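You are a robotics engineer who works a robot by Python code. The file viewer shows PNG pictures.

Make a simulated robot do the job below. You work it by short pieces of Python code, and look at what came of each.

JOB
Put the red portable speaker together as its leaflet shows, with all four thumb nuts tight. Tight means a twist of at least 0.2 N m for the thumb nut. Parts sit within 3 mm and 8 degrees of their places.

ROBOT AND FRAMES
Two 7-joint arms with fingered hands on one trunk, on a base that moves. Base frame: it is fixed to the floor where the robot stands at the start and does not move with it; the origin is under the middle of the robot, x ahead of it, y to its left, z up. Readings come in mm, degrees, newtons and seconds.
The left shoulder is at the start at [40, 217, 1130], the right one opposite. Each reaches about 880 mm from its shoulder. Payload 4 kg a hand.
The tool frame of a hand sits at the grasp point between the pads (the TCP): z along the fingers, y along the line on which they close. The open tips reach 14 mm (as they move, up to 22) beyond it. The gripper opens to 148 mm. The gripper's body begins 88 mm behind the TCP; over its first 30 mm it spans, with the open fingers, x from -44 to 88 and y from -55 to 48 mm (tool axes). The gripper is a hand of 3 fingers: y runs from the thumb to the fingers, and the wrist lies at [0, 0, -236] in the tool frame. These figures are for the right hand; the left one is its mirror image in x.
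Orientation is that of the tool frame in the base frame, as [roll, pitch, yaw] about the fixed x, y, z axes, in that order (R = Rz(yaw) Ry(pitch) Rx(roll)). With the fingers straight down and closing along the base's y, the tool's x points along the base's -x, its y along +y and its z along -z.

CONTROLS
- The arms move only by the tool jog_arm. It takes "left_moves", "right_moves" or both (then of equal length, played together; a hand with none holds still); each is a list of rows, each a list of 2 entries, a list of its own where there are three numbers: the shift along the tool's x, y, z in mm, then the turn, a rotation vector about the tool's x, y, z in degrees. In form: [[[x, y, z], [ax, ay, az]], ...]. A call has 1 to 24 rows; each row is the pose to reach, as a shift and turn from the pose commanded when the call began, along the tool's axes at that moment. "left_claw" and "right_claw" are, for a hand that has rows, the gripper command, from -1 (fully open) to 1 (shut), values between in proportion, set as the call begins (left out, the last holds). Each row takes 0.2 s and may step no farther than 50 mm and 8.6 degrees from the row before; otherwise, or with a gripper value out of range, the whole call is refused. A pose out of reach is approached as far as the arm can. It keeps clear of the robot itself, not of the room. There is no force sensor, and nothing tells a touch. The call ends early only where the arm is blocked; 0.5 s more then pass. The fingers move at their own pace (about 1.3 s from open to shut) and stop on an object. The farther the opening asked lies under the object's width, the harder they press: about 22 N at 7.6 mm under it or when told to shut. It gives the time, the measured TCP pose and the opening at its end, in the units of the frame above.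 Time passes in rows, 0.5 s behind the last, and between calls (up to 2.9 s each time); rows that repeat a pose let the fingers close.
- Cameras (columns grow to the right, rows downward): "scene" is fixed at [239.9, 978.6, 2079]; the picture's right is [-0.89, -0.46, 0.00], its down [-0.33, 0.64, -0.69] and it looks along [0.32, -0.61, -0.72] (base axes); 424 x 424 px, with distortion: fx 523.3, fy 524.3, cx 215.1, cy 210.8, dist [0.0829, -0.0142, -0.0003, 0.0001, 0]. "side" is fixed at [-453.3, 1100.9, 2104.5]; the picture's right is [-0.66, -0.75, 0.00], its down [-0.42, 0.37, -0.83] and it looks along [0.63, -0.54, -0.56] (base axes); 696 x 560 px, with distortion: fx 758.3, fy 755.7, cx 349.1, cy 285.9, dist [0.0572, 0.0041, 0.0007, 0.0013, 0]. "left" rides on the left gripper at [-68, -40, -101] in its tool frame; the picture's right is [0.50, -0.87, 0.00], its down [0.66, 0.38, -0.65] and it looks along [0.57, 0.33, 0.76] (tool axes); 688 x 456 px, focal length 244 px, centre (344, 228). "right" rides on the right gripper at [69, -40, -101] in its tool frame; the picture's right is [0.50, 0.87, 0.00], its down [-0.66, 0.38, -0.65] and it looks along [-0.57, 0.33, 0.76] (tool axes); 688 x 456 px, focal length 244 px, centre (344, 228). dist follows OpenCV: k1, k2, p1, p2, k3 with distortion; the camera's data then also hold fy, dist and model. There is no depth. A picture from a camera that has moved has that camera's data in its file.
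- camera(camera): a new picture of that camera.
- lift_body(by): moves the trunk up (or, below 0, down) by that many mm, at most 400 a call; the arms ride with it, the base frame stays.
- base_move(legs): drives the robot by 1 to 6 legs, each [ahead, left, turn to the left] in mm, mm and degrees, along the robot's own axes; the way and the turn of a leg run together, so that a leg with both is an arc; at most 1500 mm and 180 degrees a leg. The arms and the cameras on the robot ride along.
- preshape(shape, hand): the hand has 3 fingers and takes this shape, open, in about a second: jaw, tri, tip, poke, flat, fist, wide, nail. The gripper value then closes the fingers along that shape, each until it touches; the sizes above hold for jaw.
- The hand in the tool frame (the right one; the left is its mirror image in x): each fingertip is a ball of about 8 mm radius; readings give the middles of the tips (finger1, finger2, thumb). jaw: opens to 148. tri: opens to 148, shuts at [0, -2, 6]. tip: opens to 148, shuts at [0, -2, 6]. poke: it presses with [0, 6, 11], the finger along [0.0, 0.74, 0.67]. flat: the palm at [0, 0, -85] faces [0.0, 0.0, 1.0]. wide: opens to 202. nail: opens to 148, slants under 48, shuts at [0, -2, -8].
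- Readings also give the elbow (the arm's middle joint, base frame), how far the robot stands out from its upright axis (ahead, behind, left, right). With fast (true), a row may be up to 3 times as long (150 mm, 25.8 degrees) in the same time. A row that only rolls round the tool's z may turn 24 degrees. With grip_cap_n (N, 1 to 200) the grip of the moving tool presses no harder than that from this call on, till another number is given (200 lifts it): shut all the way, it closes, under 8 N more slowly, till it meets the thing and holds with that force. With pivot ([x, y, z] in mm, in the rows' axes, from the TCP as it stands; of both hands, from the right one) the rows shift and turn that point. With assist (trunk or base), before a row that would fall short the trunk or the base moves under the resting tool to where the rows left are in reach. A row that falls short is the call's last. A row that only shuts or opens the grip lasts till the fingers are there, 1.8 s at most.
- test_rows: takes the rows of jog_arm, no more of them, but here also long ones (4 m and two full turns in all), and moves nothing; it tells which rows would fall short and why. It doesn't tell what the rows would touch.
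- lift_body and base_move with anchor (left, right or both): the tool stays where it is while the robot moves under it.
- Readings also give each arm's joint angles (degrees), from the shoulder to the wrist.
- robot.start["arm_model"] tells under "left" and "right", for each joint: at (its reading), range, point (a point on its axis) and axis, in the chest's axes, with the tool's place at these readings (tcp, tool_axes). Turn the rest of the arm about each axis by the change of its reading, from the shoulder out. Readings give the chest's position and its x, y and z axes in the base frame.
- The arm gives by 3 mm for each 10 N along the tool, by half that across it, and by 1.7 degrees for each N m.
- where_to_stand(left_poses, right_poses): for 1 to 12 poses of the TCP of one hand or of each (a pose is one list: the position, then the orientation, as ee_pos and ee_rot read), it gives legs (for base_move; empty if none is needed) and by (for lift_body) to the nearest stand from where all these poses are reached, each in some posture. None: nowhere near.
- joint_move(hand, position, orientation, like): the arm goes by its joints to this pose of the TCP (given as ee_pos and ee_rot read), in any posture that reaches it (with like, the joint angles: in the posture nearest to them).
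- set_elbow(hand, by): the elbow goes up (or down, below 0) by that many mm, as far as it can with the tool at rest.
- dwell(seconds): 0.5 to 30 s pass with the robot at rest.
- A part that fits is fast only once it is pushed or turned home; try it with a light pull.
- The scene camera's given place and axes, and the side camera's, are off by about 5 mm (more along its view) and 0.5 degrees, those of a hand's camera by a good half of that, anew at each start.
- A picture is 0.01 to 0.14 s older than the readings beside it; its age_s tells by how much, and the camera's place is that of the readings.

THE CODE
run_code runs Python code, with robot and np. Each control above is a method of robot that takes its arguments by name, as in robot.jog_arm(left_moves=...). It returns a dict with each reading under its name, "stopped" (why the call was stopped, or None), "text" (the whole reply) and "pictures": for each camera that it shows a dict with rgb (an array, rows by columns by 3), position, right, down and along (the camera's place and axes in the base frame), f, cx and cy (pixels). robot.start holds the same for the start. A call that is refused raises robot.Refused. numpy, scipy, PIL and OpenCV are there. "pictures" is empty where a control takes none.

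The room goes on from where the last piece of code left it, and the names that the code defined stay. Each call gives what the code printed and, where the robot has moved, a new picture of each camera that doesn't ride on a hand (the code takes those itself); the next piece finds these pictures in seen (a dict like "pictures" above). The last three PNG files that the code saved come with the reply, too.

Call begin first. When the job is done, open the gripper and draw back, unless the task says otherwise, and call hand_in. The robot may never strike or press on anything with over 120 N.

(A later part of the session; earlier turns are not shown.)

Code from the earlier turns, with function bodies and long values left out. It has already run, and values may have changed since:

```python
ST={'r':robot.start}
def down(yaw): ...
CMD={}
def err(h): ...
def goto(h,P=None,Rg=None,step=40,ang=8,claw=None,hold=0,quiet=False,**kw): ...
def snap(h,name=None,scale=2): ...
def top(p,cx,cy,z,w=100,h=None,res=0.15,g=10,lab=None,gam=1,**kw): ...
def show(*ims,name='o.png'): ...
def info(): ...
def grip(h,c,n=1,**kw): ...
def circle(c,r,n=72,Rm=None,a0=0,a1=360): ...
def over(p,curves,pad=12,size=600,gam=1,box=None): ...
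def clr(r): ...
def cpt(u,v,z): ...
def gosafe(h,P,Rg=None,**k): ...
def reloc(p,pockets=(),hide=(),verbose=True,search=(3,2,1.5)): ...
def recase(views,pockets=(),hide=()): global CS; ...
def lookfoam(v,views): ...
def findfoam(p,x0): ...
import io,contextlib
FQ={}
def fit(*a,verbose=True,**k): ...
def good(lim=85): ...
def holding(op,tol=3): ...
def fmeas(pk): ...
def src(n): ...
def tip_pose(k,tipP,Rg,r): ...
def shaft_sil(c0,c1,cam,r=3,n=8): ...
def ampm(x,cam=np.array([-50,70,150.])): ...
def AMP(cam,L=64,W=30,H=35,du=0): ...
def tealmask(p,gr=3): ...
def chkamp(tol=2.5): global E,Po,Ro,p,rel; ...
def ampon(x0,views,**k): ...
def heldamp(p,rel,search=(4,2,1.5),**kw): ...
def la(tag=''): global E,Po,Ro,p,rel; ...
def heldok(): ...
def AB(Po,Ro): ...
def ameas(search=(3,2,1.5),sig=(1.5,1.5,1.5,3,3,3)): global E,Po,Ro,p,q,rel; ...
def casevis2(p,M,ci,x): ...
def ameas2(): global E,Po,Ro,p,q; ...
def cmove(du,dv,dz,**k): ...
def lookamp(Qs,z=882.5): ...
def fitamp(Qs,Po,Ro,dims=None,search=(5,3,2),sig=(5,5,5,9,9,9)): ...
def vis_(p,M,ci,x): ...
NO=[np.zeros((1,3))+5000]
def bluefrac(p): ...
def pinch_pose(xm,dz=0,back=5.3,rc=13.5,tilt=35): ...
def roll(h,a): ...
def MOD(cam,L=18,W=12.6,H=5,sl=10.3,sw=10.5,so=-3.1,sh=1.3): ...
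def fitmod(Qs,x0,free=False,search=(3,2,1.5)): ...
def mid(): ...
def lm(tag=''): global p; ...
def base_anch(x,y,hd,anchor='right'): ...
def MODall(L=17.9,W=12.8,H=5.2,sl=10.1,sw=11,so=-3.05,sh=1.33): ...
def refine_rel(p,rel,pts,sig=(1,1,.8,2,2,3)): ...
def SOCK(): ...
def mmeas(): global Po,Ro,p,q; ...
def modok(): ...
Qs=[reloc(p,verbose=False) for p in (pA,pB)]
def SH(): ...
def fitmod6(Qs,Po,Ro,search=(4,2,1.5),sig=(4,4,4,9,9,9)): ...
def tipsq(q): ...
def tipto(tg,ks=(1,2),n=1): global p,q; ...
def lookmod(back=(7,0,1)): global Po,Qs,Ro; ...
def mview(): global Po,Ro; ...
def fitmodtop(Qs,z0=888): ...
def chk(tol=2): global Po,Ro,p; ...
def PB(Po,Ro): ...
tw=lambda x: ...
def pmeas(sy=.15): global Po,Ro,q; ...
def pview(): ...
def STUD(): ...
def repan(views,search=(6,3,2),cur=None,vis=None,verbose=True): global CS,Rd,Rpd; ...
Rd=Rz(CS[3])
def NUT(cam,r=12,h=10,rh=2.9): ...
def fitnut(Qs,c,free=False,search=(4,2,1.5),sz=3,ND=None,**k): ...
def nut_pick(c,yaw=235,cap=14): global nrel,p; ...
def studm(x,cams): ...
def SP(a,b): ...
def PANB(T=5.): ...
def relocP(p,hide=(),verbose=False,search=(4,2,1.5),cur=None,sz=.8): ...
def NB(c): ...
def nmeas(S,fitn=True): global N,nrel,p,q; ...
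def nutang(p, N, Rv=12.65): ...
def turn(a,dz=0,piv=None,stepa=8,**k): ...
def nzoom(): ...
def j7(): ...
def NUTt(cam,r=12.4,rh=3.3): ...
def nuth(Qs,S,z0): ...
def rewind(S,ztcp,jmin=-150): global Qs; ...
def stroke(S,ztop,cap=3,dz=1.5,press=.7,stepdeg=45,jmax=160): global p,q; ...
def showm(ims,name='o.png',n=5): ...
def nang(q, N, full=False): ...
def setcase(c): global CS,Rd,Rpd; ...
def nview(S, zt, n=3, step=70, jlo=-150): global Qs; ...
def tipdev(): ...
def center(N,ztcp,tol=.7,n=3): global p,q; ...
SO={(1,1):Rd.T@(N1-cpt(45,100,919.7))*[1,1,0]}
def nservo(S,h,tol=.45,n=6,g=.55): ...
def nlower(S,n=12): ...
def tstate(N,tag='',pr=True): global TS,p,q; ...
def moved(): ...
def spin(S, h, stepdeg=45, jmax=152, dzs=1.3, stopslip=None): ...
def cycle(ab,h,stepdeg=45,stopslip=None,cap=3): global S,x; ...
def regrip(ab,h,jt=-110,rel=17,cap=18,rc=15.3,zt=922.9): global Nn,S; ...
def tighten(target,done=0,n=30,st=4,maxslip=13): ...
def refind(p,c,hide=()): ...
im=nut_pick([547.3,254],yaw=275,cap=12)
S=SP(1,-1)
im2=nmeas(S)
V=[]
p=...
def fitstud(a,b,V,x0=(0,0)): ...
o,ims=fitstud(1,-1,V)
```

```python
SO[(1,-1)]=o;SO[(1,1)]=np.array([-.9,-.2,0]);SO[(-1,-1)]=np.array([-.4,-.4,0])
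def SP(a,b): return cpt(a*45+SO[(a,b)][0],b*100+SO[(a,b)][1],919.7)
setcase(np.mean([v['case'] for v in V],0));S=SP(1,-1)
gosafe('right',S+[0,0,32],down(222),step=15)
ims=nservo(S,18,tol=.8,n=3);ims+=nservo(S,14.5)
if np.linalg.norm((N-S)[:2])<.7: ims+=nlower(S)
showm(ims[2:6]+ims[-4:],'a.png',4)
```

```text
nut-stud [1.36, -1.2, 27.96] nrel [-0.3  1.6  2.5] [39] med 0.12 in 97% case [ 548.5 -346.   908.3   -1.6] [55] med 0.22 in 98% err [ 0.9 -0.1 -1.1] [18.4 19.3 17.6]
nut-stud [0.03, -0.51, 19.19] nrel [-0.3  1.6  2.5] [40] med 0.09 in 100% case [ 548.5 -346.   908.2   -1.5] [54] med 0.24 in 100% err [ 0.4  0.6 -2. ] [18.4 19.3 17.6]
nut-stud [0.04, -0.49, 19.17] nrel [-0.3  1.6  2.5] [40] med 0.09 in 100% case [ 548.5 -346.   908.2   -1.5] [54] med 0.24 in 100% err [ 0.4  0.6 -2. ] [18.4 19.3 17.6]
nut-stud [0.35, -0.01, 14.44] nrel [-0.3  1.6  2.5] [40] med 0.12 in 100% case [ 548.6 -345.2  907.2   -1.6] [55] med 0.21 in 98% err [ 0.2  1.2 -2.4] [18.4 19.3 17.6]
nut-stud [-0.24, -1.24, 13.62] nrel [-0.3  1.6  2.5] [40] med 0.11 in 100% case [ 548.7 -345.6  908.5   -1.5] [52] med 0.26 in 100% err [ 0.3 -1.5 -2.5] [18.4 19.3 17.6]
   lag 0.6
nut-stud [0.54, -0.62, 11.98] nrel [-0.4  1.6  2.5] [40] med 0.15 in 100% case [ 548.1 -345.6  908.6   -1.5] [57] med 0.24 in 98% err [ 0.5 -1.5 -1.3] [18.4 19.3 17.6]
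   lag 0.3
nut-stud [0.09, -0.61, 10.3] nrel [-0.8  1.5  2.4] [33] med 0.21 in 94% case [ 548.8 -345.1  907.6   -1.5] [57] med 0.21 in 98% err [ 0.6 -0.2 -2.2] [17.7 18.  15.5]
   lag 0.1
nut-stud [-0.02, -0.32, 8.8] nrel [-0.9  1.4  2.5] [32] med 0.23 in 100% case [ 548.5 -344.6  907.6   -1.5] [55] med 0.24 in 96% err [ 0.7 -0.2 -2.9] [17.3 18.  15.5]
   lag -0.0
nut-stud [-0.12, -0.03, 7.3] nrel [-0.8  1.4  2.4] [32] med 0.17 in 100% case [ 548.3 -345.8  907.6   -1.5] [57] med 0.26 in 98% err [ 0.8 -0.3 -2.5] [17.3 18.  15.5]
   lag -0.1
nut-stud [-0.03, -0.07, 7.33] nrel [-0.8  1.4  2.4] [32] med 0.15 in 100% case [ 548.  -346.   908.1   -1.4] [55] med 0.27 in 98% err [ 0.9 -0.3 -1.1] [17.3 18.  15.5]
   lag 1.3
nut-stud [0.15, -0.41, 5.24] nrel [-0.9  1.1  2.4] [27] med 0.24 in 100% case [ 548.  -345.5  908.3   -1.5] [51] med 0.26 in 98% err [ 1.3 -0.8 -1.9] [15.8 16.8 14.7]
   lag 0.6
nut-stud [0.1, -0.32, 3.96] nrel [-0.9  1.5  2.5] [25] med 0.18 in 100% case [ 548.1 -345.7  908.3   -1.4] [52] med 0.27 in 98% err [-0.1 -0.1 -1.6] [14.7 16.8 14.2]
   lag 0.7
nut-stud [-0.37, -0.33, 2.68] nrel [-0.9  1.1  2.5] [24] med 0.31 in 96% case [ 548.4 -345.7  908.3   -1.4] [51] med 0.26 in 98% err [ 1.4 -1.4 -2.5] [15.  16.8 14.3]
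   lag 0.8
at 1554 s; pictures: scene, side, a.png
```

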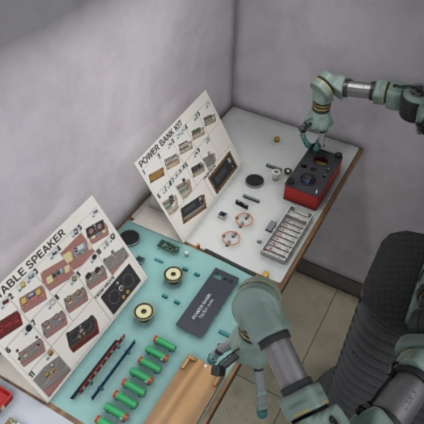

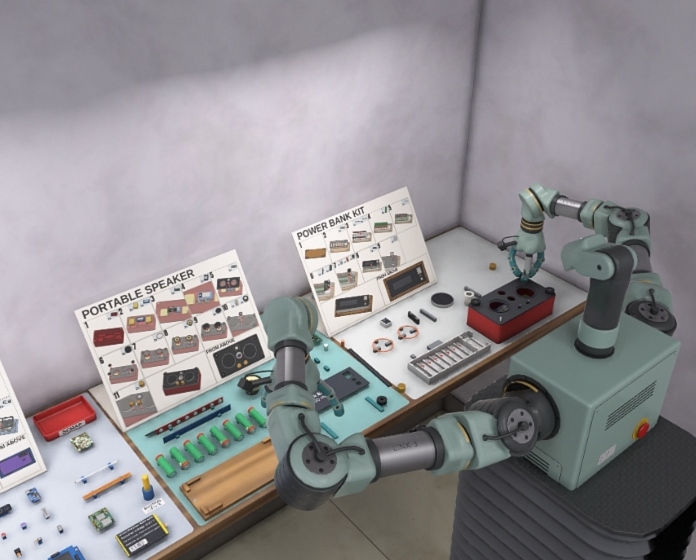

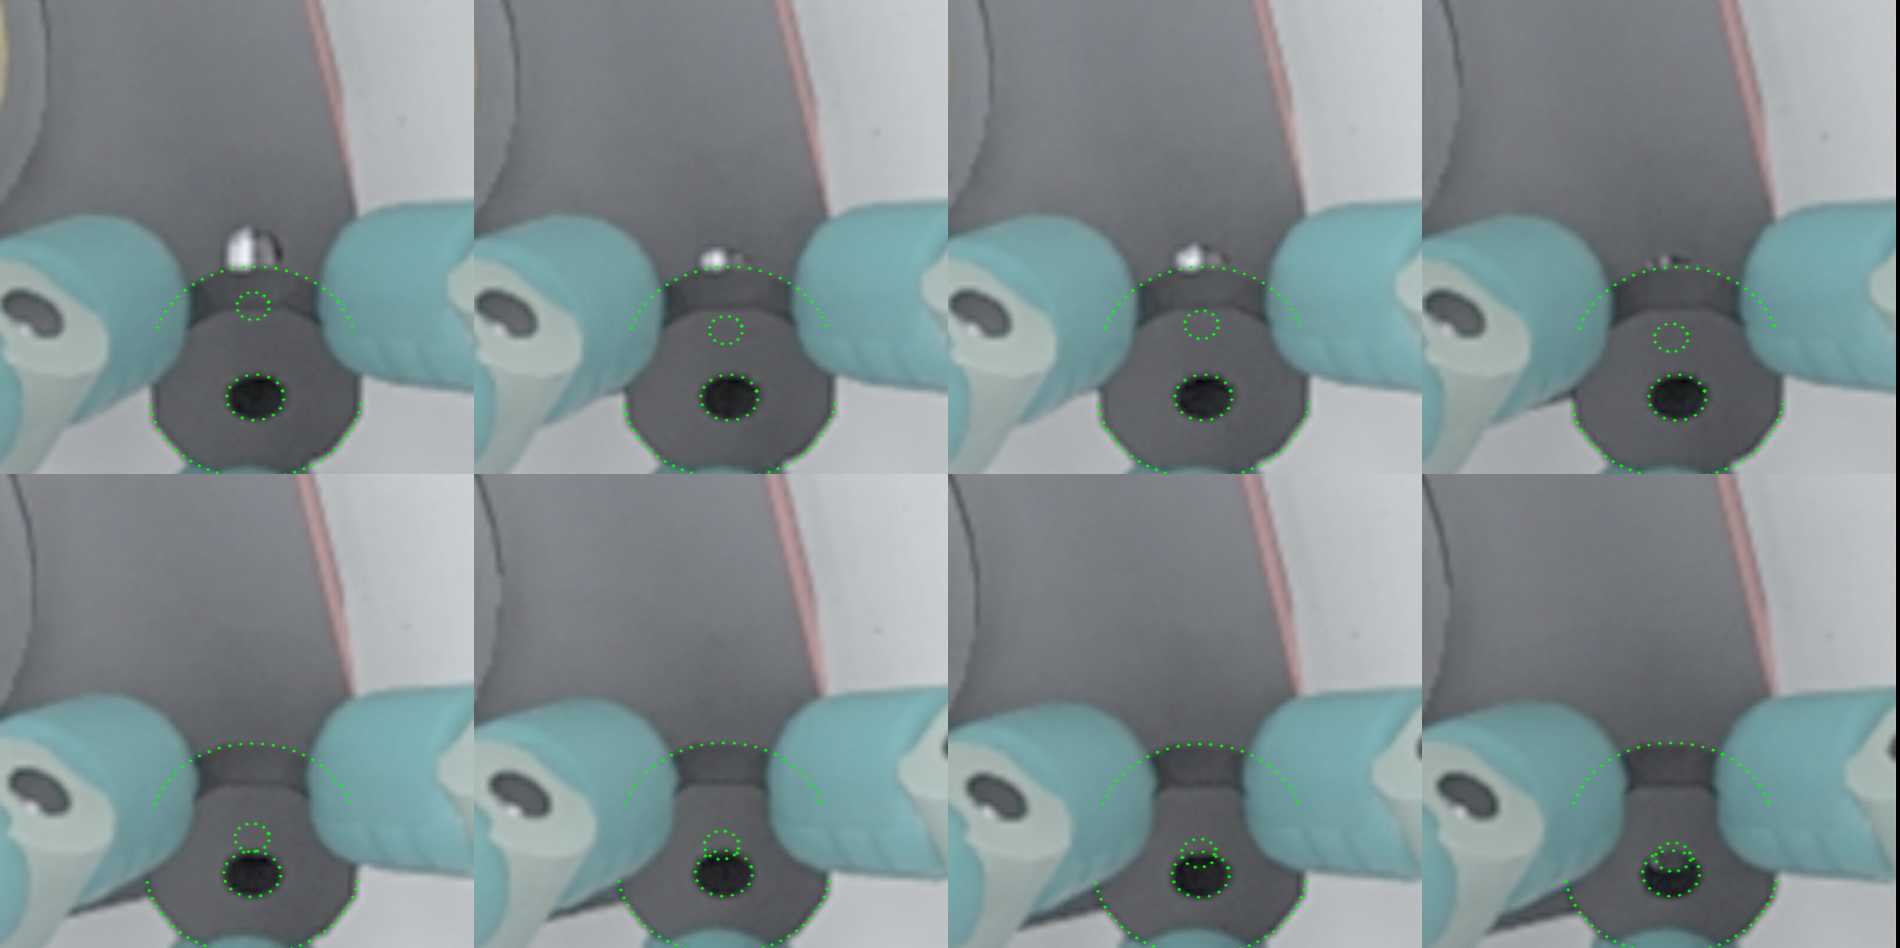

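```python
print(tipdev(),ST['r']['right_fingertips'],err('right'));p=snap('right')
show(over(p,NO,box=(344,195,70),size=1000,gam=.4),over(seen['side'],NO,box=(528,275,40),size=800,gam=.7),name='a.png')
print({k:v for k,v in ST['r'].items() if k not in('pictures','text')})
```

```text
(array([0.1, 1.7, 0. ]), array([15. , 16.8, 14.3]), array([4.9, 5.4, 5. ])) [[12.9, 7.6, 4.9], [-15.3, 6.9, 5.4], [0.0, -14.3, 5.0]] (array([ 1.4, -1.4, -2.5]), array([-0.1,  0.3,  0.1]))
{'stopped': None, 'clock': 1553.9, 'left_ee_pos': [400.4, 500.3, 1089.0], 'left_ee_rot': [179.1, 0.0, -81.0], 'left_opening': 147.6, 'left_shape': 'jaw', 'left_fingertips': [[-71.2, 41.1, 6.6], [71.7, 40.6, 6.4], [0.4, -82.4, 6.3]], 'left_joint angles': [139.5, 77.8, -115.5, 113.9, -122.9, 137.5, -5.5], 'left_elbow': [172.9, 637.3, 1236.8], 'right_ee_pos': [590.7, -447.4, 924.2], 'right_ee_rot': [-179.9, 0.3, 42.1], 'right_opening': 19.9, 'right_shape': 'jaw', 'right_fingertips': [[12.9, 7.6, 4.9], [-15.3, 6.9, 5.4], [0.0, -14.3, 5.0]], 'right_joint angles': [99.7, 55.4, -109.7, 61.3, -110.0, 99.1, -159.0], 'right_elbow': [309.0, -434.6, 1194.7], "right joints allow a turn about the tool's z of": [350.0, -10.0], 'trunk travel left (down, up)': [-334.0, 172.0], 'robot x, y, heading': [46.7, 69.7, -0.6], 'stands out': [610.0, 276.0, 639.0, 579.0], 'chest position': [52.3, 71.5, 1164.4], 'chest axes': [[0.9999, -0.015, -0.0034], [0.015, 0.9999, -0.0002], [0.0034, 0.0001, 1.0]]}
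at 1554 s; pictures: a.png
```

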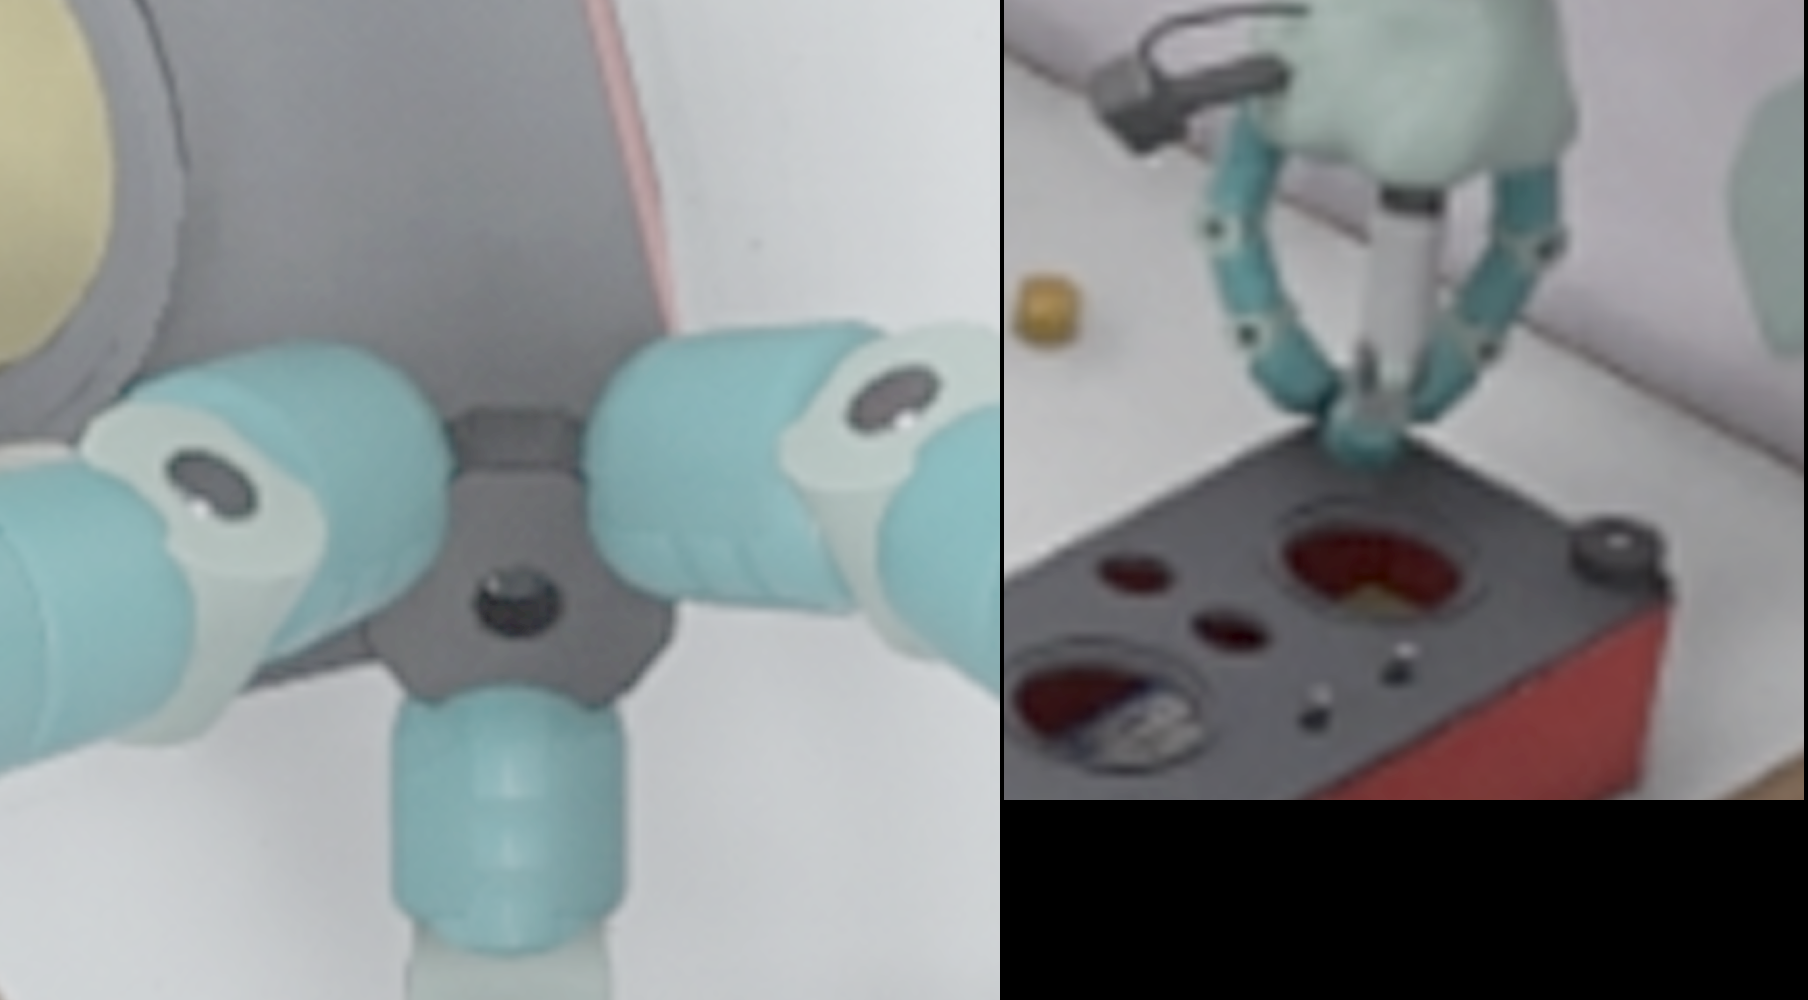

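```python
grip('right',clr(28),3,grip_cap_n=3);goto('right',CMD['right'][0]+[0,0,1.5],quiet=True)
x=nview(S,S[2]+4,3,110);SO[(1,-1)]=SO[(1,-1)]+.7*Rd.T@((x-S)*[1,1,0]);h=x[2]-S[2]
show(*[top(k,x[0],x[1],x[2],40,res=.08,g=50,gam=.45) for k in Qs],name='b.png')
if 3<h<5: ims,h,slip=cycle((1,-1),h);print(h);showm(ims[-8:],'a.png',4)
```

```text
nut top - stud [-0.2, 0.26, 4.17] [64, 64, 64] med 0.28 in 94%
phase 28.8 [(28.8, 0.152), (29.1, 0.157), (28.3, 0.134)] case [ 549.  -346.4  907.7   -1.4] j7 56.9
j7 -166.2 [ 1.9 -0.4 -2.7]
nut top - stud [0.01, 0.1, 4.15] [64, 64, 62] med 0.32 in 92%
s0 j7 -165.9 nut 29.7 rel 9.7 a 0.15 case [-0.2, 0.3, 0.4, -0.1] 100 tcp-N [0.6, 0.2, 3.2] ez -1.5 lag -0.17 r [18.2, 20.0, 18.7]
s45 j7 -121.8 nut 19.9 rel 14.5 a 0.17 case [-0.4, 0.6, 0.1, -0.1] 97 tcp-N [0.7, -0.2, 2.9] ez -1.8 lag 0.13 r [18.2, 20.0, 18.7]
s90 j7 -76.9 nut 2.9 rel 12.7 a 0.16 case [-0.9, 0.0, 0.3, -0.2] 97 tcp-N [0.5, 0.0, 2.5] ez -2.7 lag -0.07 r [18.2, 20.0, 18.7]
s135 j7 -33.5 nut 18.4 rel 12.9 a 0.16 case [-1.6, 1.3, 1.1, -0.2] 94 tcp-N [0.6, -0.9, 3.2] ez -2.5 lag 0.23 r [18.2, 20.0, 18.7]
s180 j7 11.1 nut 2.8 rel 12.7 a 0.13 case [-1.0, 0.4, 1.5, 0.1] 93 tcp-N [-0.3, -0.2, 2.8] ez -1.2 lag 0.03 r [18.2, 20.0, 18.7]
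s225 j7 54.7 nut 17.7 rel 12.7 a 0.18 case [-0.9, -1.1, 0.3, -0.0] 93 tcp-N [-0.2, 0.7, 2.7] ez -2.0 lag -0.07 r [18.2, 18.9, 18.7]
s270 j7 98.3 nut 5.8 rel 15.6 a 0.13 case [-0.7, 0.5, 1.2, -0.0] 98 tcp-N [-0.6, 0.2, 3.2] ez -1.6 lag 0.03 r [18.2, 19.7, 18.7]
s315 j7 141.5 nut 21.4 rel 16.0 a 0.15 case [-0.7, 0.8, -0.2, -0.3] 90 tcp-N [0.0, 0.4, 2.8] ez -1.7 lag -0.07 r [18.2, 19.7, 18.3]
s326 j7 152.0 nut 8.5 rel 14.1 a 0.14 case [-0.5, 0.9, 1.1, -0.3] 100 tcp-N [-0.1, 0.5, 3.1] ez -1.6 lag 0.09 r [18.7, 20.0, 18.3]
turned 326 slip 4.4
elbow [306.6, -436.2, 1144.1]
3.259403720944913
at 1575 s; pictures: scene, side, b.png, a.png
```

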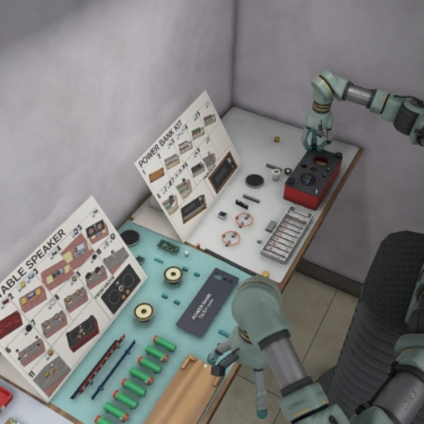

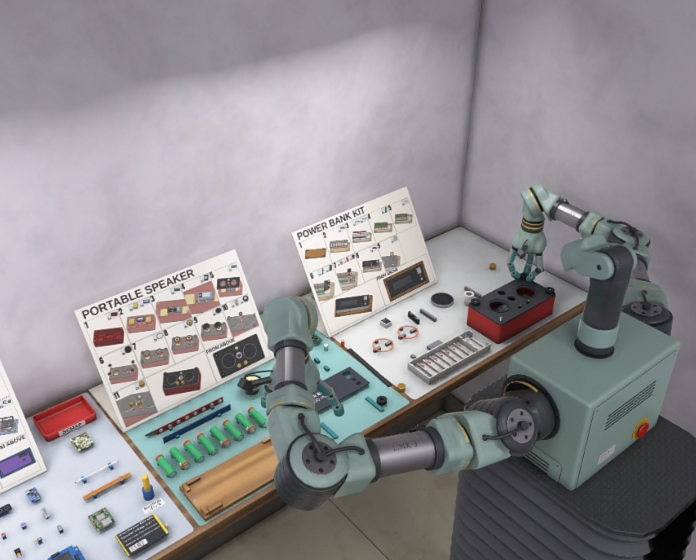

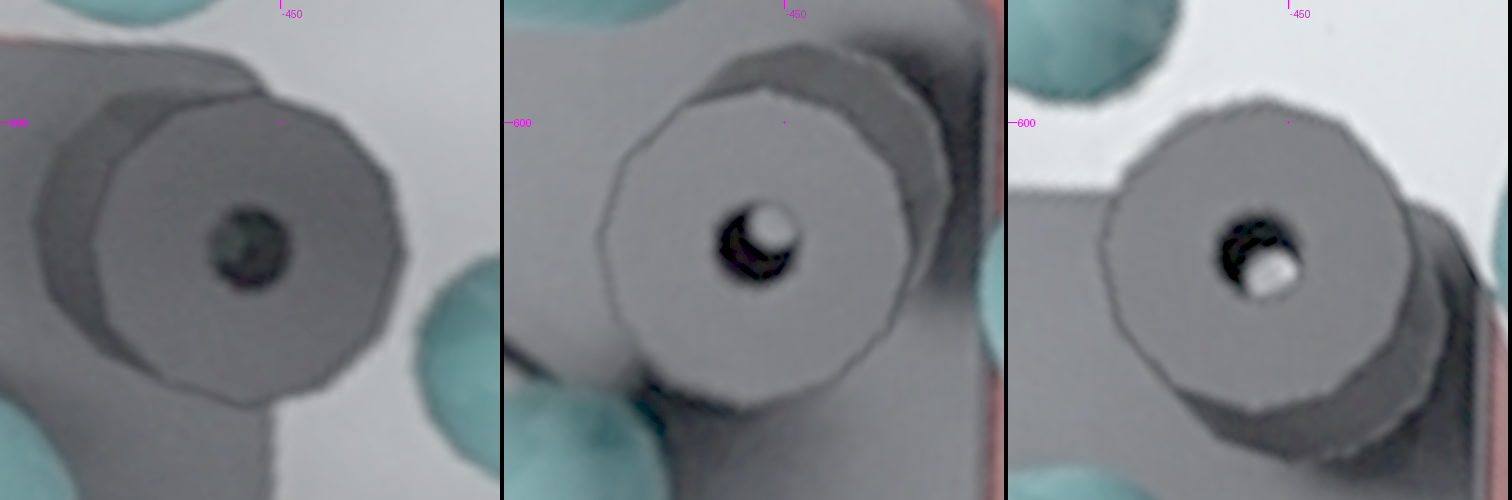

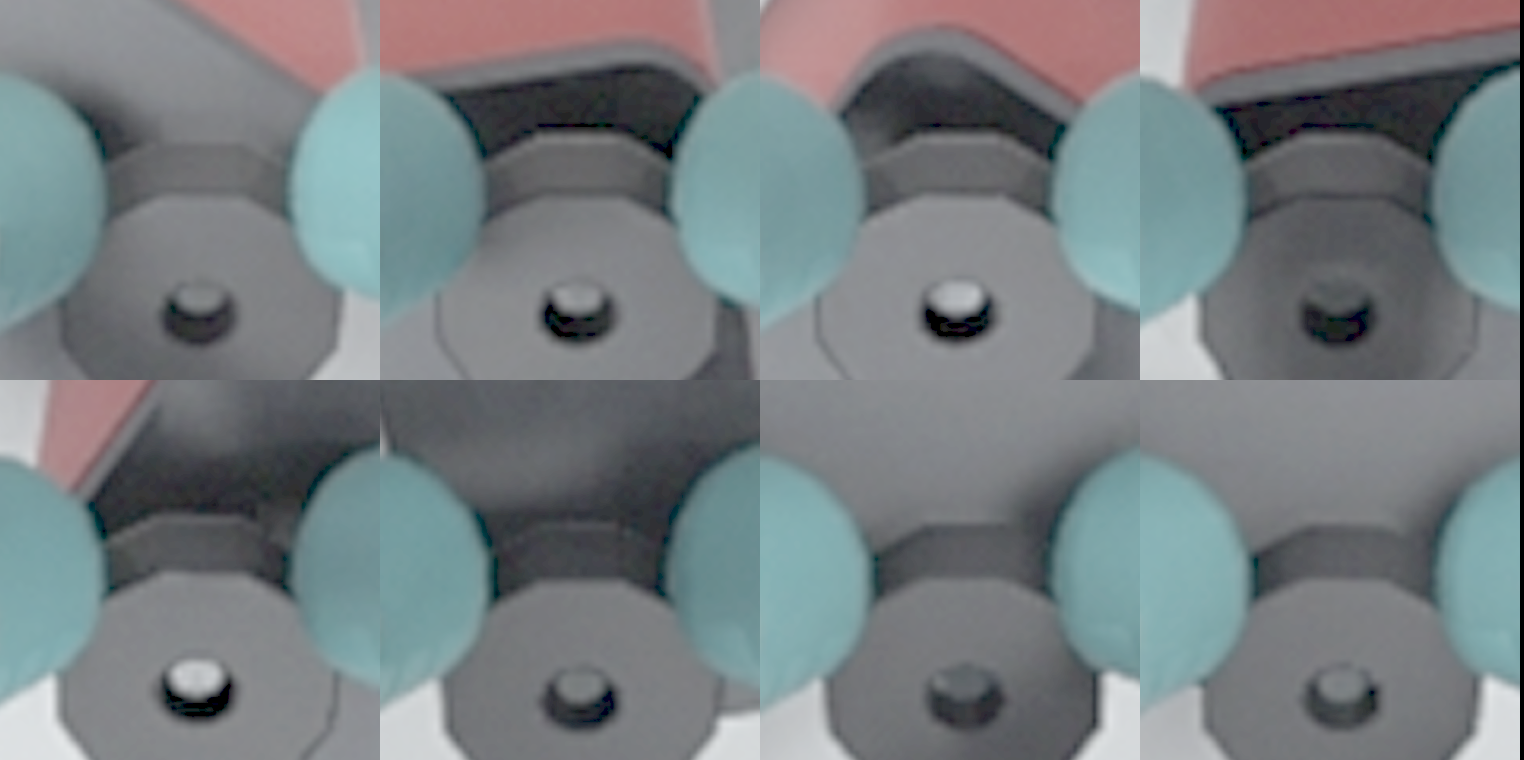

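```python
def quiet(f,*a,keep=('nut top','turned','slip','case moves','done','phase'),**k):
    b=io.StringIO()
    try:
        with contextlib.redirect_stdout(b): r=f(*a,**k)
    finally:
        global LASTOUT
        LASTOUT=b.getvalue();print('\n'.join(l for l in LASTOUT.split('\n') if l.startswith(keep)))
    return r
for k in range(2):
    if not moved() and slip<14: ims,h,slip=quiet(cycle,(1,-1),h,stopslip=14)
print(h)
if not moved() and slip<14: ims,h,slip=cycle((1,-1),h,stepdeg=15,stopslip=16)
print(h);showm(ims[-8:],'a.png',4)
```

```text
nut top - stud [0.1, -0.35, 3.13] [64, 59, 64] med 0.22 in 94%
turned 328 slip 3.1
nut top - stud [0.05, -0.28, 2.26] [64, 63, 64] med 0.23 in 91%
turned 328 slip 1.3
1.3527542373806885
j7 -167.5 [ 0.3 -0.5 -1.6]
nut top - stud [0.36, -0.26, 1.38] [62, 60, 61] med 0.27 in 90%
s0 j7 -167.3 nut 16.8 rel 24.8 a 0.18 case [0.5, 0.3, -0.2, 0.2] 94 tcp-N [-0.1, -0.8, 1.5] ez -2.0 lag -0.14 r [19.8, 18.8, 18.7]
s15 j7 -152.8 nut 2.6 rel 25.5 a 0.15 case [0.8, 0.5, 0.1, 0.3] 98 tcp-N [-0.4, -0.7, 1.3] ez -2.5 lag 0.16 r [19.8, 18.8, 18.7]
s30 j7 -137.9 nut 24.9 rel 2.7 a 0.17 case [0.7, 0.1, 0.4, 0.0] 98 tcp-N [0.1, -0.2, 1.1] ez -2.8 lag 0.06 r [17.8, 16.9, 16.1]
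s45 j7 -123.4 nut 18.7 rel 11.3 a 0.15 case [0.4, 0.0, 0.1, 0.1] 98 tcp-N [0.8, -0.2, 1.3] ez -2.6 lag 0.26 r [17.0, 17.3, 16.1]
slip
turned 45 slip 16.5
elbow [309.0, -436.0, 1189.7]
1.3006922209223442
at 1620 s; pictures: scene, side, a.png
```

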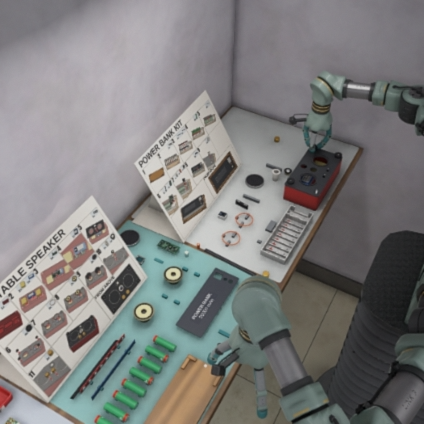

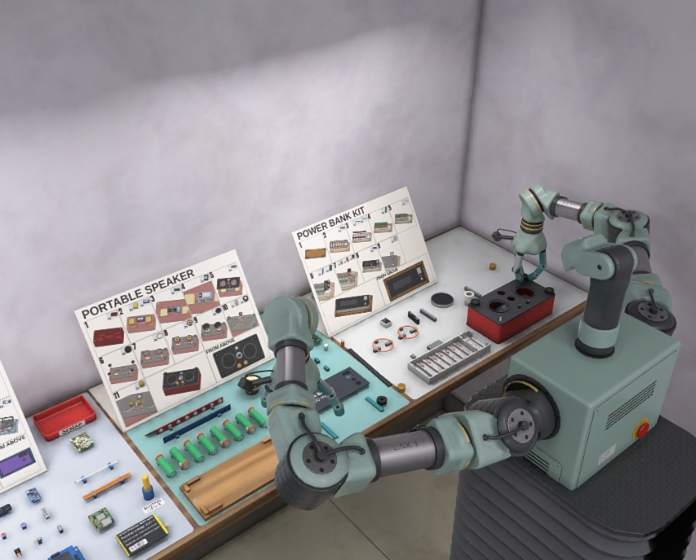

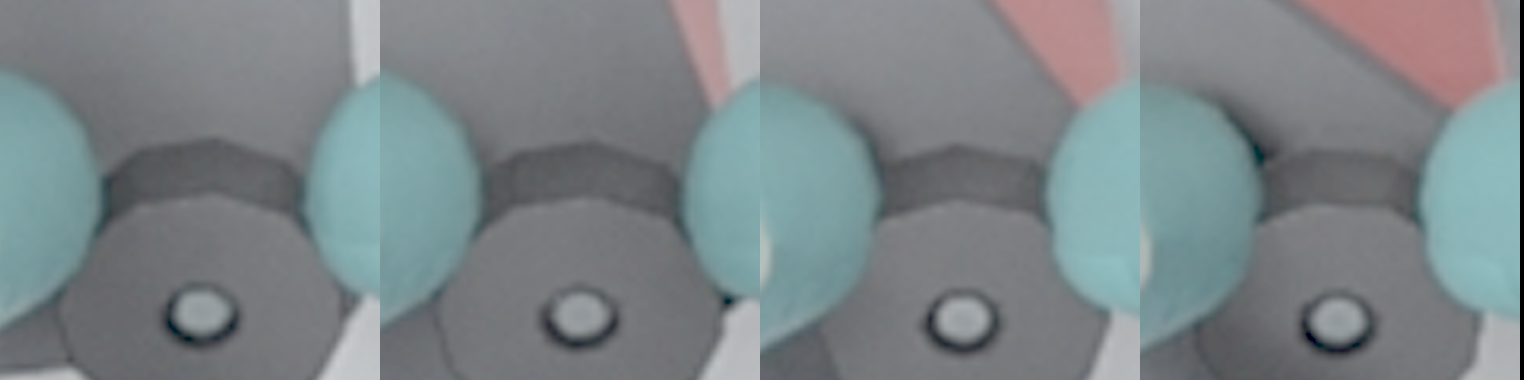

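```python
print(tipdev());S=SP(1,-1)
grip('right',clr(28),3,grip_cap_n=3);goto('right',CMD['right'][0]+[0,0,2.2],quiet=True);Nn=S+[0,0,1.3];print(center(Nn,924.2));tstate(Nn,'o')
grip('right',1,3,grip_cap_n=3);ims,tot,slip=spin(S,1.3,15,stopslip=16,dzs=.5);print(tipdev());showm(ims[-10:],'a.png',5)
```

```text
(array([ 0.1, -1. , -0.3]), array([17. , 17.3, 16.1]), array([4.9, 4.4, 4.7]))
[-0.1 -0.3 -0.4]
o j7 -123.4 nut 17.7 rel 10.3 a 0.17 case [-0.6, -0.2, 1.4, 0.1] 95 tcp-N [0.1, 0.3, 3.6] ez -2.1 lag 0.26 r [28.1, 27.6, 28.2]
s0 j7 -123.3 nut 17.9 rel 10.5 a 0.16 case [-0.3, 0.6, 0.6, 0.1] 95 tcp-N [0.0, 0.3, 3.3] ez -2.3 lag 0.26 r [19.6, 18.6, 17.9]
s15 j7 -108.8 nut 7.4 rel 15.0 a 0.14 case [0.1, 0.7, 0.2, -0.0] 98 tcp-N [-0.0, 0.4, 2.9] ez -2.3 lag 0.16 r [19.4, 19.3, 17.9]
s30 j7 -93.4 nut 21.0 rel 13.8 a 0.16 case [0.4, 0.7, 0.8, 0.1] 98 tcp-N [-0.3, 0.3, 2.9] ez -2.0 lag -0.04 r [20.1, 17.9, 17.9]
s45 j7 -78.9 nut 4.8 rel 12.4 a 0.12 case [0.5, 0.3, 0.8, 0.1] 99 tcp-N [-0.5, 0.7, 2.3] ez -2.3 lag 0.26 r [20.1, 17.9, 17.9]
s60 j7 -63.9 nut 19.8 rel 12.9 a 0.16 case [0.2, 0.7, -0.3, 0.3] 89 tcp-N [-1.0, 0.5, 2.5] ez -2.4 lag -0.04 r [19.3, 17.9, 19.3]
s75 j7 -50.0 nut 5.7 rel 13.3 a 0.14 case [0.9, -1.0, 0.5, 0.2] 96 tcp-N [-0.8, 0.7, 2.4] ez -2.3 lag 0.26 r [19.3, 17.9, 19.3]
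s90 j7 -34.9 nut 21.3 rel 14.1 a 0.14 case [0.2, 0.8, 0.6, -0.1] 90 tcp-N [0.3, 0.1, 3.4] ez -2.0 lag -0.14 r [19.3, 17.9, 19.3]
s105 j7 -19.5 nut 6.4 rel 14.1 a 0.14 case [-0.6, -0.4, 1.4, -0.1] 93 tcp-N [0.4, 0.0, 3.8] ez -1.4 lag -0.24 r [19.3, 17.9, 19.3]
s120 j7 -5.1 nut 23.7 rel 16.2 a 0.11 case [-0.2, -0.9, 0.4, -0.3] 92 tcp-N [0.7, 1.0, 3.1] ez -1.6 lag -0.04 r [19.3, 17.9, 19.3]
s135 j7 9.3 nut 16.7 rel 24.2 a 0.13 case [-0.6, -0.9, 1.5, -0.2] 88 tcp-N [0.8, 0.7, 3.5] ez -1.5 lag -0.04 r [19.3, 17.6, 17.4]
s150 j7 23.6 nut 4.6 rel 26.8 a 0.13 case [-0.7, -0.9, 1.5, -0.2] 96 tcp-N [0.9, 0.4, 3.5] ez -1.5 lag 0.36 r [19.5, 18.8, 17.4]
slip
turned 150 slip 16.3
(array([-1.7, -2.7,  0.1]), array([19.5, 18.8, 17.4]), array([5.9, 6.2, 6.4]))
at 1633 s; pictures: scene, side, a.png
```

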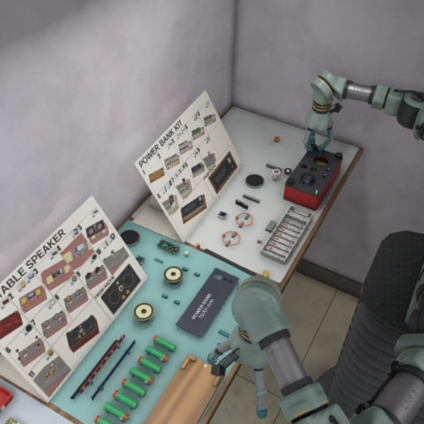

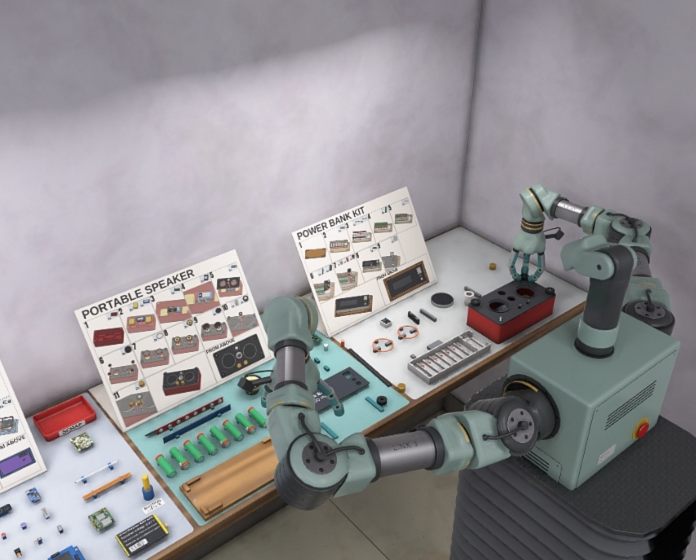

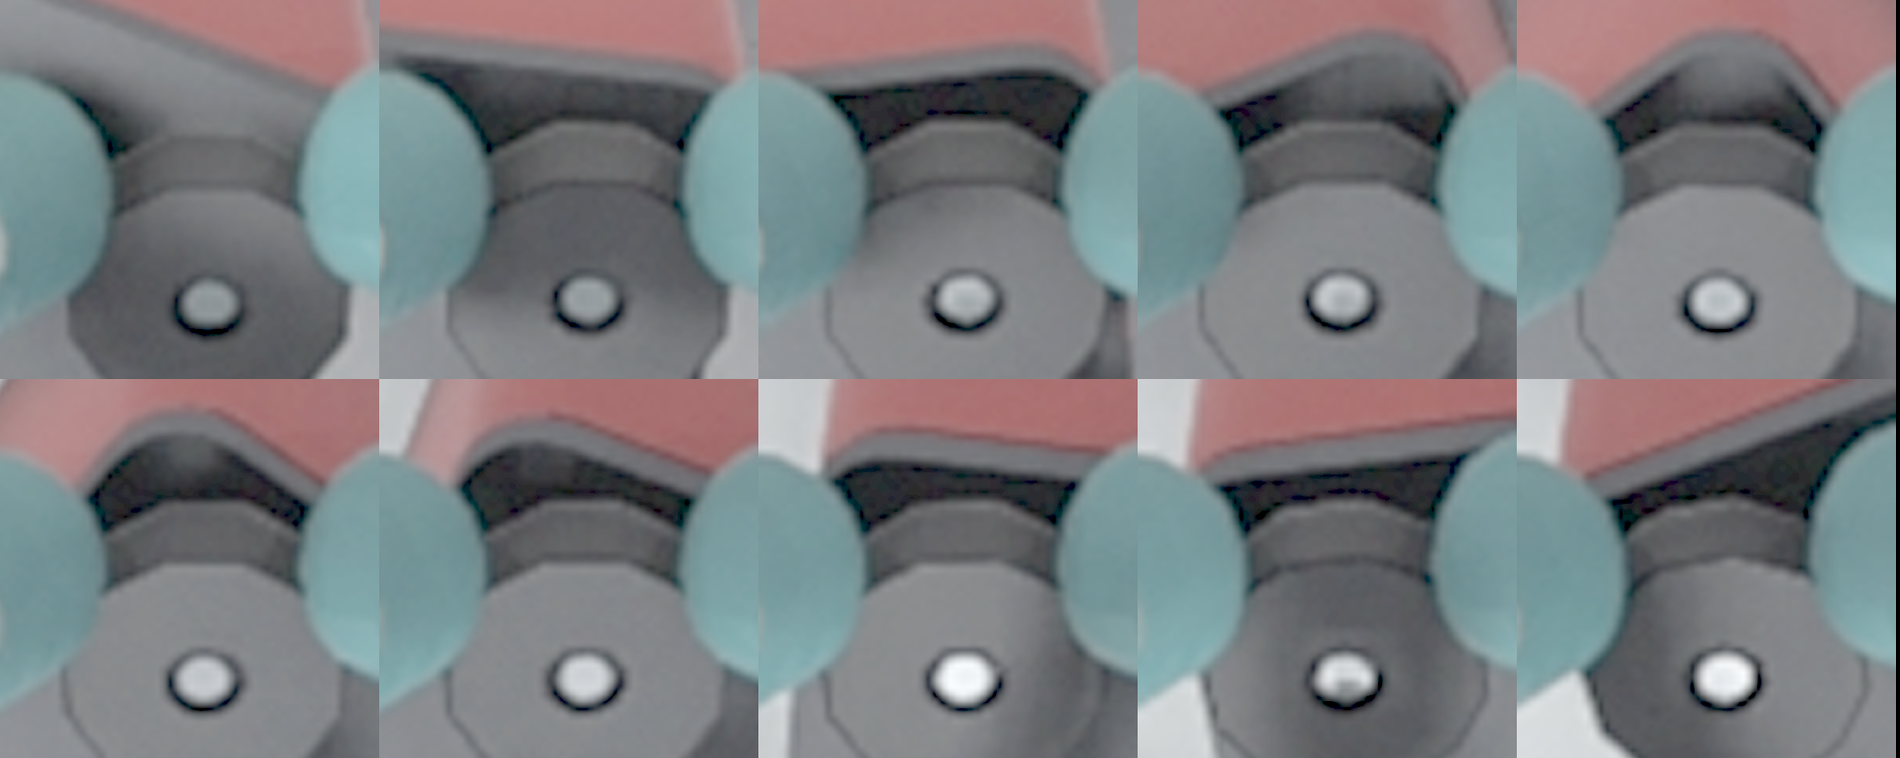

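```python
def tighten(target,done=0,n=40,relmax=25.3):
    ims=[];r0=TS['rel'];h0=TS['hy'];slip=0;lags=[];R0=TS['r'].copy();rel=r0;rels=[]
    for i in range(n):
        st=4 if done<55 else 2
        turn(st);ims.append(tstate(Nn,'d%.0f'%done));dr=(TS['rel']-r0+12)%30-12;dh=(h0-TS['hy']+180)%360-180;h0=TS['hy']
        if TS['amp']<.08: dr=0
        else: r0=TS['rel']
        slip+=dr;rel+=dr;done+=dh-dr;lags.append(TS['lag']);rels.append(rel);dR=TS['r']-R0
        if moved(): print('case moves');break
        if done>45 and (np.mean(rels[-2:])>relmax or (dR.max()-dR.min())>2.2): print('slip warning',dR);break
        if rel>29: print('slip');break
        if done>=target: break
        if i<2: R0=TS['r'].copy()
    print('done %.1f slip %.1f lag %.2f'%(done,slip,np.mean(lags[-4:])));return ims,done
ims,ph=regrip((1,-1),.9,jt=-110,rel=14,cap=17,rc=8.1,zt=923.2);print('phase',ph)
im2,done=tighten(85,(16-ph)%30);grip('right',clr(28),3);showm((ims+im2)[-10:],'a.png',5)
```

```text
o j7 -111.0 nut 6.3 rel 10.8 a 0.15 case [0.0, -0.0, 1.0, -0.0] 98 tcp-N [1.4, 0.8, 2.3] ez 0.4 lag 0.02 r [27.7, 28.2, 28.3]
open j7 -108.1 nut 5.5 rel 13.0 a 0.17 case [-0.5, -0.5, 1.0, 0.0] 96 tcp-N [0.5, 0.2, 2.2] ez -2.0 lag 0.26 r [27.7, 28.2, 28.3]
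grip j7 -108.2 nut 6.4 rel 13.9 a 0.15 case [-0.3, -0.2, 1.1, 0.0] 98 tcp-N [0.2, -0.2, 2.0] ez -2.2 lag 0.26 r [18.0, 17.5, 17.9]
phase 5.52147188163306
d10 j7 -104.2 nut 6.3 rel 17.8 a 0.19 case [-0.2, 0.1, 1.0, 0.0] 100 tcp-N [-0.0, -0.1, 2.2] ez -2.7 lag 0.26 r [18.2, 17.5, 16.3]
d11 j7 -100.3 nut 4.3 rel 19.9 a 0.16 case [0.6, -0.2, -0.4, 0.0] 99 tcp-N [-0.5, 0.2, 1.5] ez -2.8 lag 0.16 r [18.8, 17.3, 16.3]
d13 j7 -96.4 nut 0.3 rel 19.7 a 0.15 case [0.5, -0.4, 0.8, 0.1] 96 tcp-N [-0.0, 0.1, 2.2] ez -2.8 lag 0.36 r [17.7, 17.3, 16.3]
d17 j7 -92.5 nut 0.2 rel 23.7 a 0.14 case [0.2, -0.4, 1.1, -0.0] 99 tcp-N [-0.2, 0.1, 1.8] ez -2.0 lag 0.26 r [17.7, 16.8, 16.3]
d17 j7 -88.6 nut 21.9 rel 19.4 a 0.03 case [0.0, -0.4, 0.2, -0.0] 99 tcp-N [-0.2, 0.2, 1.5] ez -2.2 lag 0.26 r [17.7, 16.8, 16.3]
d21 j7 -84.7 nut 14.8 rel 16.2 a 0.21 case [0.4, -0.3, 1.5, -0.0] 98 tcp-N [-0.3, 0.1, 1.4] ez -2.3 lag 0.26 r [17.7, 17.2, 16.3]
d32 j7 -81.0 nut 13.1 rel 18.4 a 0.13 case [0.3, -1.2, 1.7, 0.1] 99 tcp-N [-0.3, 0.5, 1.2] ez -2.4 lag 0.56 r [17.7, 17.2, 16.3]
d34 j7 -76.9 nut 9.9 rel 19.1 a 0.17 case [-0.2, -1.0, 0.2, -0.0] 96 tcp-N [-0.3, 0.8, 1.4] ez -2.2 lag 0.56 r [17.7, 17.2, 16.3]
d37 j7 -73.0 nut 6.1 rel 19.3 a 0.14 case [1.0, -1.6, 1.8, -0.1] 92 tcp-N [-0.4, 1.0, 1.2] ez -2.5 lag 0.36 r [17.7, 17.2, 16.3]
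d41 j7 -69.1 nut 2.1 rel 19.4 a 0.16 case [1.3, -1.9, 1.9, 0.1] 95 tcp-N [-0.8, 1.1, 1.1] ez -2.4 lag 0.46 r [17.7, 17.2, 16.3]
d45 j7 -65.3 nut 29.0 rel 20.1 a 0.17 case [0.6, -0.3, 1.0, -0.2] 93 tcp-N [0.0, 0.0, 2.0] ez -2.3 lag 0.36 r [17.7, 17.3, 16.3]
d48 j7 -61.7 nut 25.3 rel 20.3 a 0.16 case [0.7, 0.1, 1.1, -0.2] 97 tcp-N [0.1, -0.1, 2.0] ez -2.2 lag 0.56 r [17.7, 17.3, 16.3]
d52 j7 -57.2 nut 21.2 rel 20.5 a 0.16 case [1.5, -1.9, -0.1, -0.1] 98 tcp-N [-0.5, 0.8, 1.5] ez -2.1 lag 0.26 r [17.7, 17.3, 16.3]
d56 j7 -55.2 nut 18.9 rel 20.1 a 0.14 case [0.8, -1.2, 1.4, -0.0] 98 tcp-N [-0.3, 0.7, 1.5] ez -2.3 lag 0.46 r [17.7, 17.3, 16.3]
d58 j7 -53.6 nut 17.6 rel 20.6 a 0.15 case [0.7, -1.5, 1.4, -0.0] 100 tcp-N [-0.3, 0.8, 1.6] ez -2.2 lag 0.76 r [17.7, 17.3, 16.3]
d59 j7 -51.6 nut 16.2 rel 21.2 a 0.15 case [1.0, -1.4, 1.6, -0.1] 99 tcp-N [-0.5, 0.8, 1.5] ez -2.1 lag 0.66 r [17.7, 17.3, 16.3]
d61 j7 -49.7 nut 14.2 rel 21.2 a 0.16 case [1.1, -0.9, 1.4, -0.2] 94 tcp-N [-0.3, 0.6, 1.7] ez -2.1 lag 0.56 r [17.7, 17.3, 16.3]
d63 j7 -47.8 nut 12.4 rel 21.7 a 0.17 case [0.1, -0.7, 1.0, 0.1] 91 tcp-N [0.0, -0.0, 2.3] ez -2.1 lag 0.46 r [17.7, 17.3, 16.3]
d64 j7 -45.9 nut 11.0 rel 22.0 a 0.16 case [0.8, -0.7, 1.1, -0.1] 94 tcp-N [0.1, 0.2, 2.1] ez -2.1 lag 0.56 r [17.7, 17.3, 16.3]
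d66 j7 -43.3 nut 9.1 rel 22.0 a 0.16 case [0.7, -0.9, 1.0, -0.3] 92 tcp-N [0.5, 0.4, 2.0] ez -2.2 lag 0.46 r [17.7, 17.3, 16.3]
d68 j7 -41.4 nut 7.1 rel 22.0 a 0.15 case [0.6, -0.7, 1.0, -0.3] 94 tcp-N [0.5, 0.4, 2.0] ez -2.3 lag 0.46 r [18.5, 17.3, 16.3]
d70 j7 -39.8 nut 6.1 rel 22.7 a 0.15 case [0.7, -0.2, 1.0, -0.3] 94 tcp-N [0.5, 0.1, 2.1] ez -2.2 lag 0.86 r [18.5, 17.3, 16.3]
d71 j7 -37.9 nut 4.5 rel 23.0 a 0.16 case [0.5, -0.6, 0.8, -0.4] 94 tcp-N [0.6, 0.4, 2.2] ez -2.1 lag 0.76 r [18.5, 17.3, 16.3]
d72 j7 -36.0 nut 2.3 rel 22.9 a 0.15 case [0.5, -0.3, 1.0, -0.4] 93 tcp-N [0.6, 0.3, 2.1] ez -2.1 lag 0.66 r [18.5, 17.3, 16.3]
d75 j7 -34.0 nut 0.6 rel 23.2 a 0.15 case [0.5, -0.3, 0.7, -0.5] 93 tcp-N [0.7, 0.3, 2.2] ez -2.1 lag 0.66 r [18.5, 17.3, 16.3]
d76 j7 -31.9 nut 28.7 rel 23.1 a 0.14 case [0.3, -0.3, 1.0, -0.5] 91 tcp-N [0.9, 0.3, 2.1] ez -2.3 lag 0.86 r [18.5, 17.3, 16.3]
d78 j7 -30.0 nut 26.8 rel 23.4 a 0.15 case [0.4, -0.8, 1.1, -0.5] 95 tcp-N [0.9, 0.4, 2.1] ez -2.2 lag 0.66 r [18.5, 17.3, 16.3]
d80 j7 -28.2 nut 25.0 rel 23.7 a 0.16 case [0.8, -0.5, -0.1, -0.3] 90 tcp-N [0.6, 0.9, 1.7] ez -2.4 lag 0.76 r [19.3, 17.1, 16.3]
d82 j7 -25.7 nut 21.0 rel 22.5 a 0.35 case [3.8, -0.0, 0.2, -0.3] 67 tcp-N [-3.0, -0.6, 3.5] ez -1.6 lag -0.04 r [6.2, 11.2, 4.9]
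case moves
done 85.9 slip 8.6 lag 0.56
at 1662 s; pictures: scene, side, a.png
```

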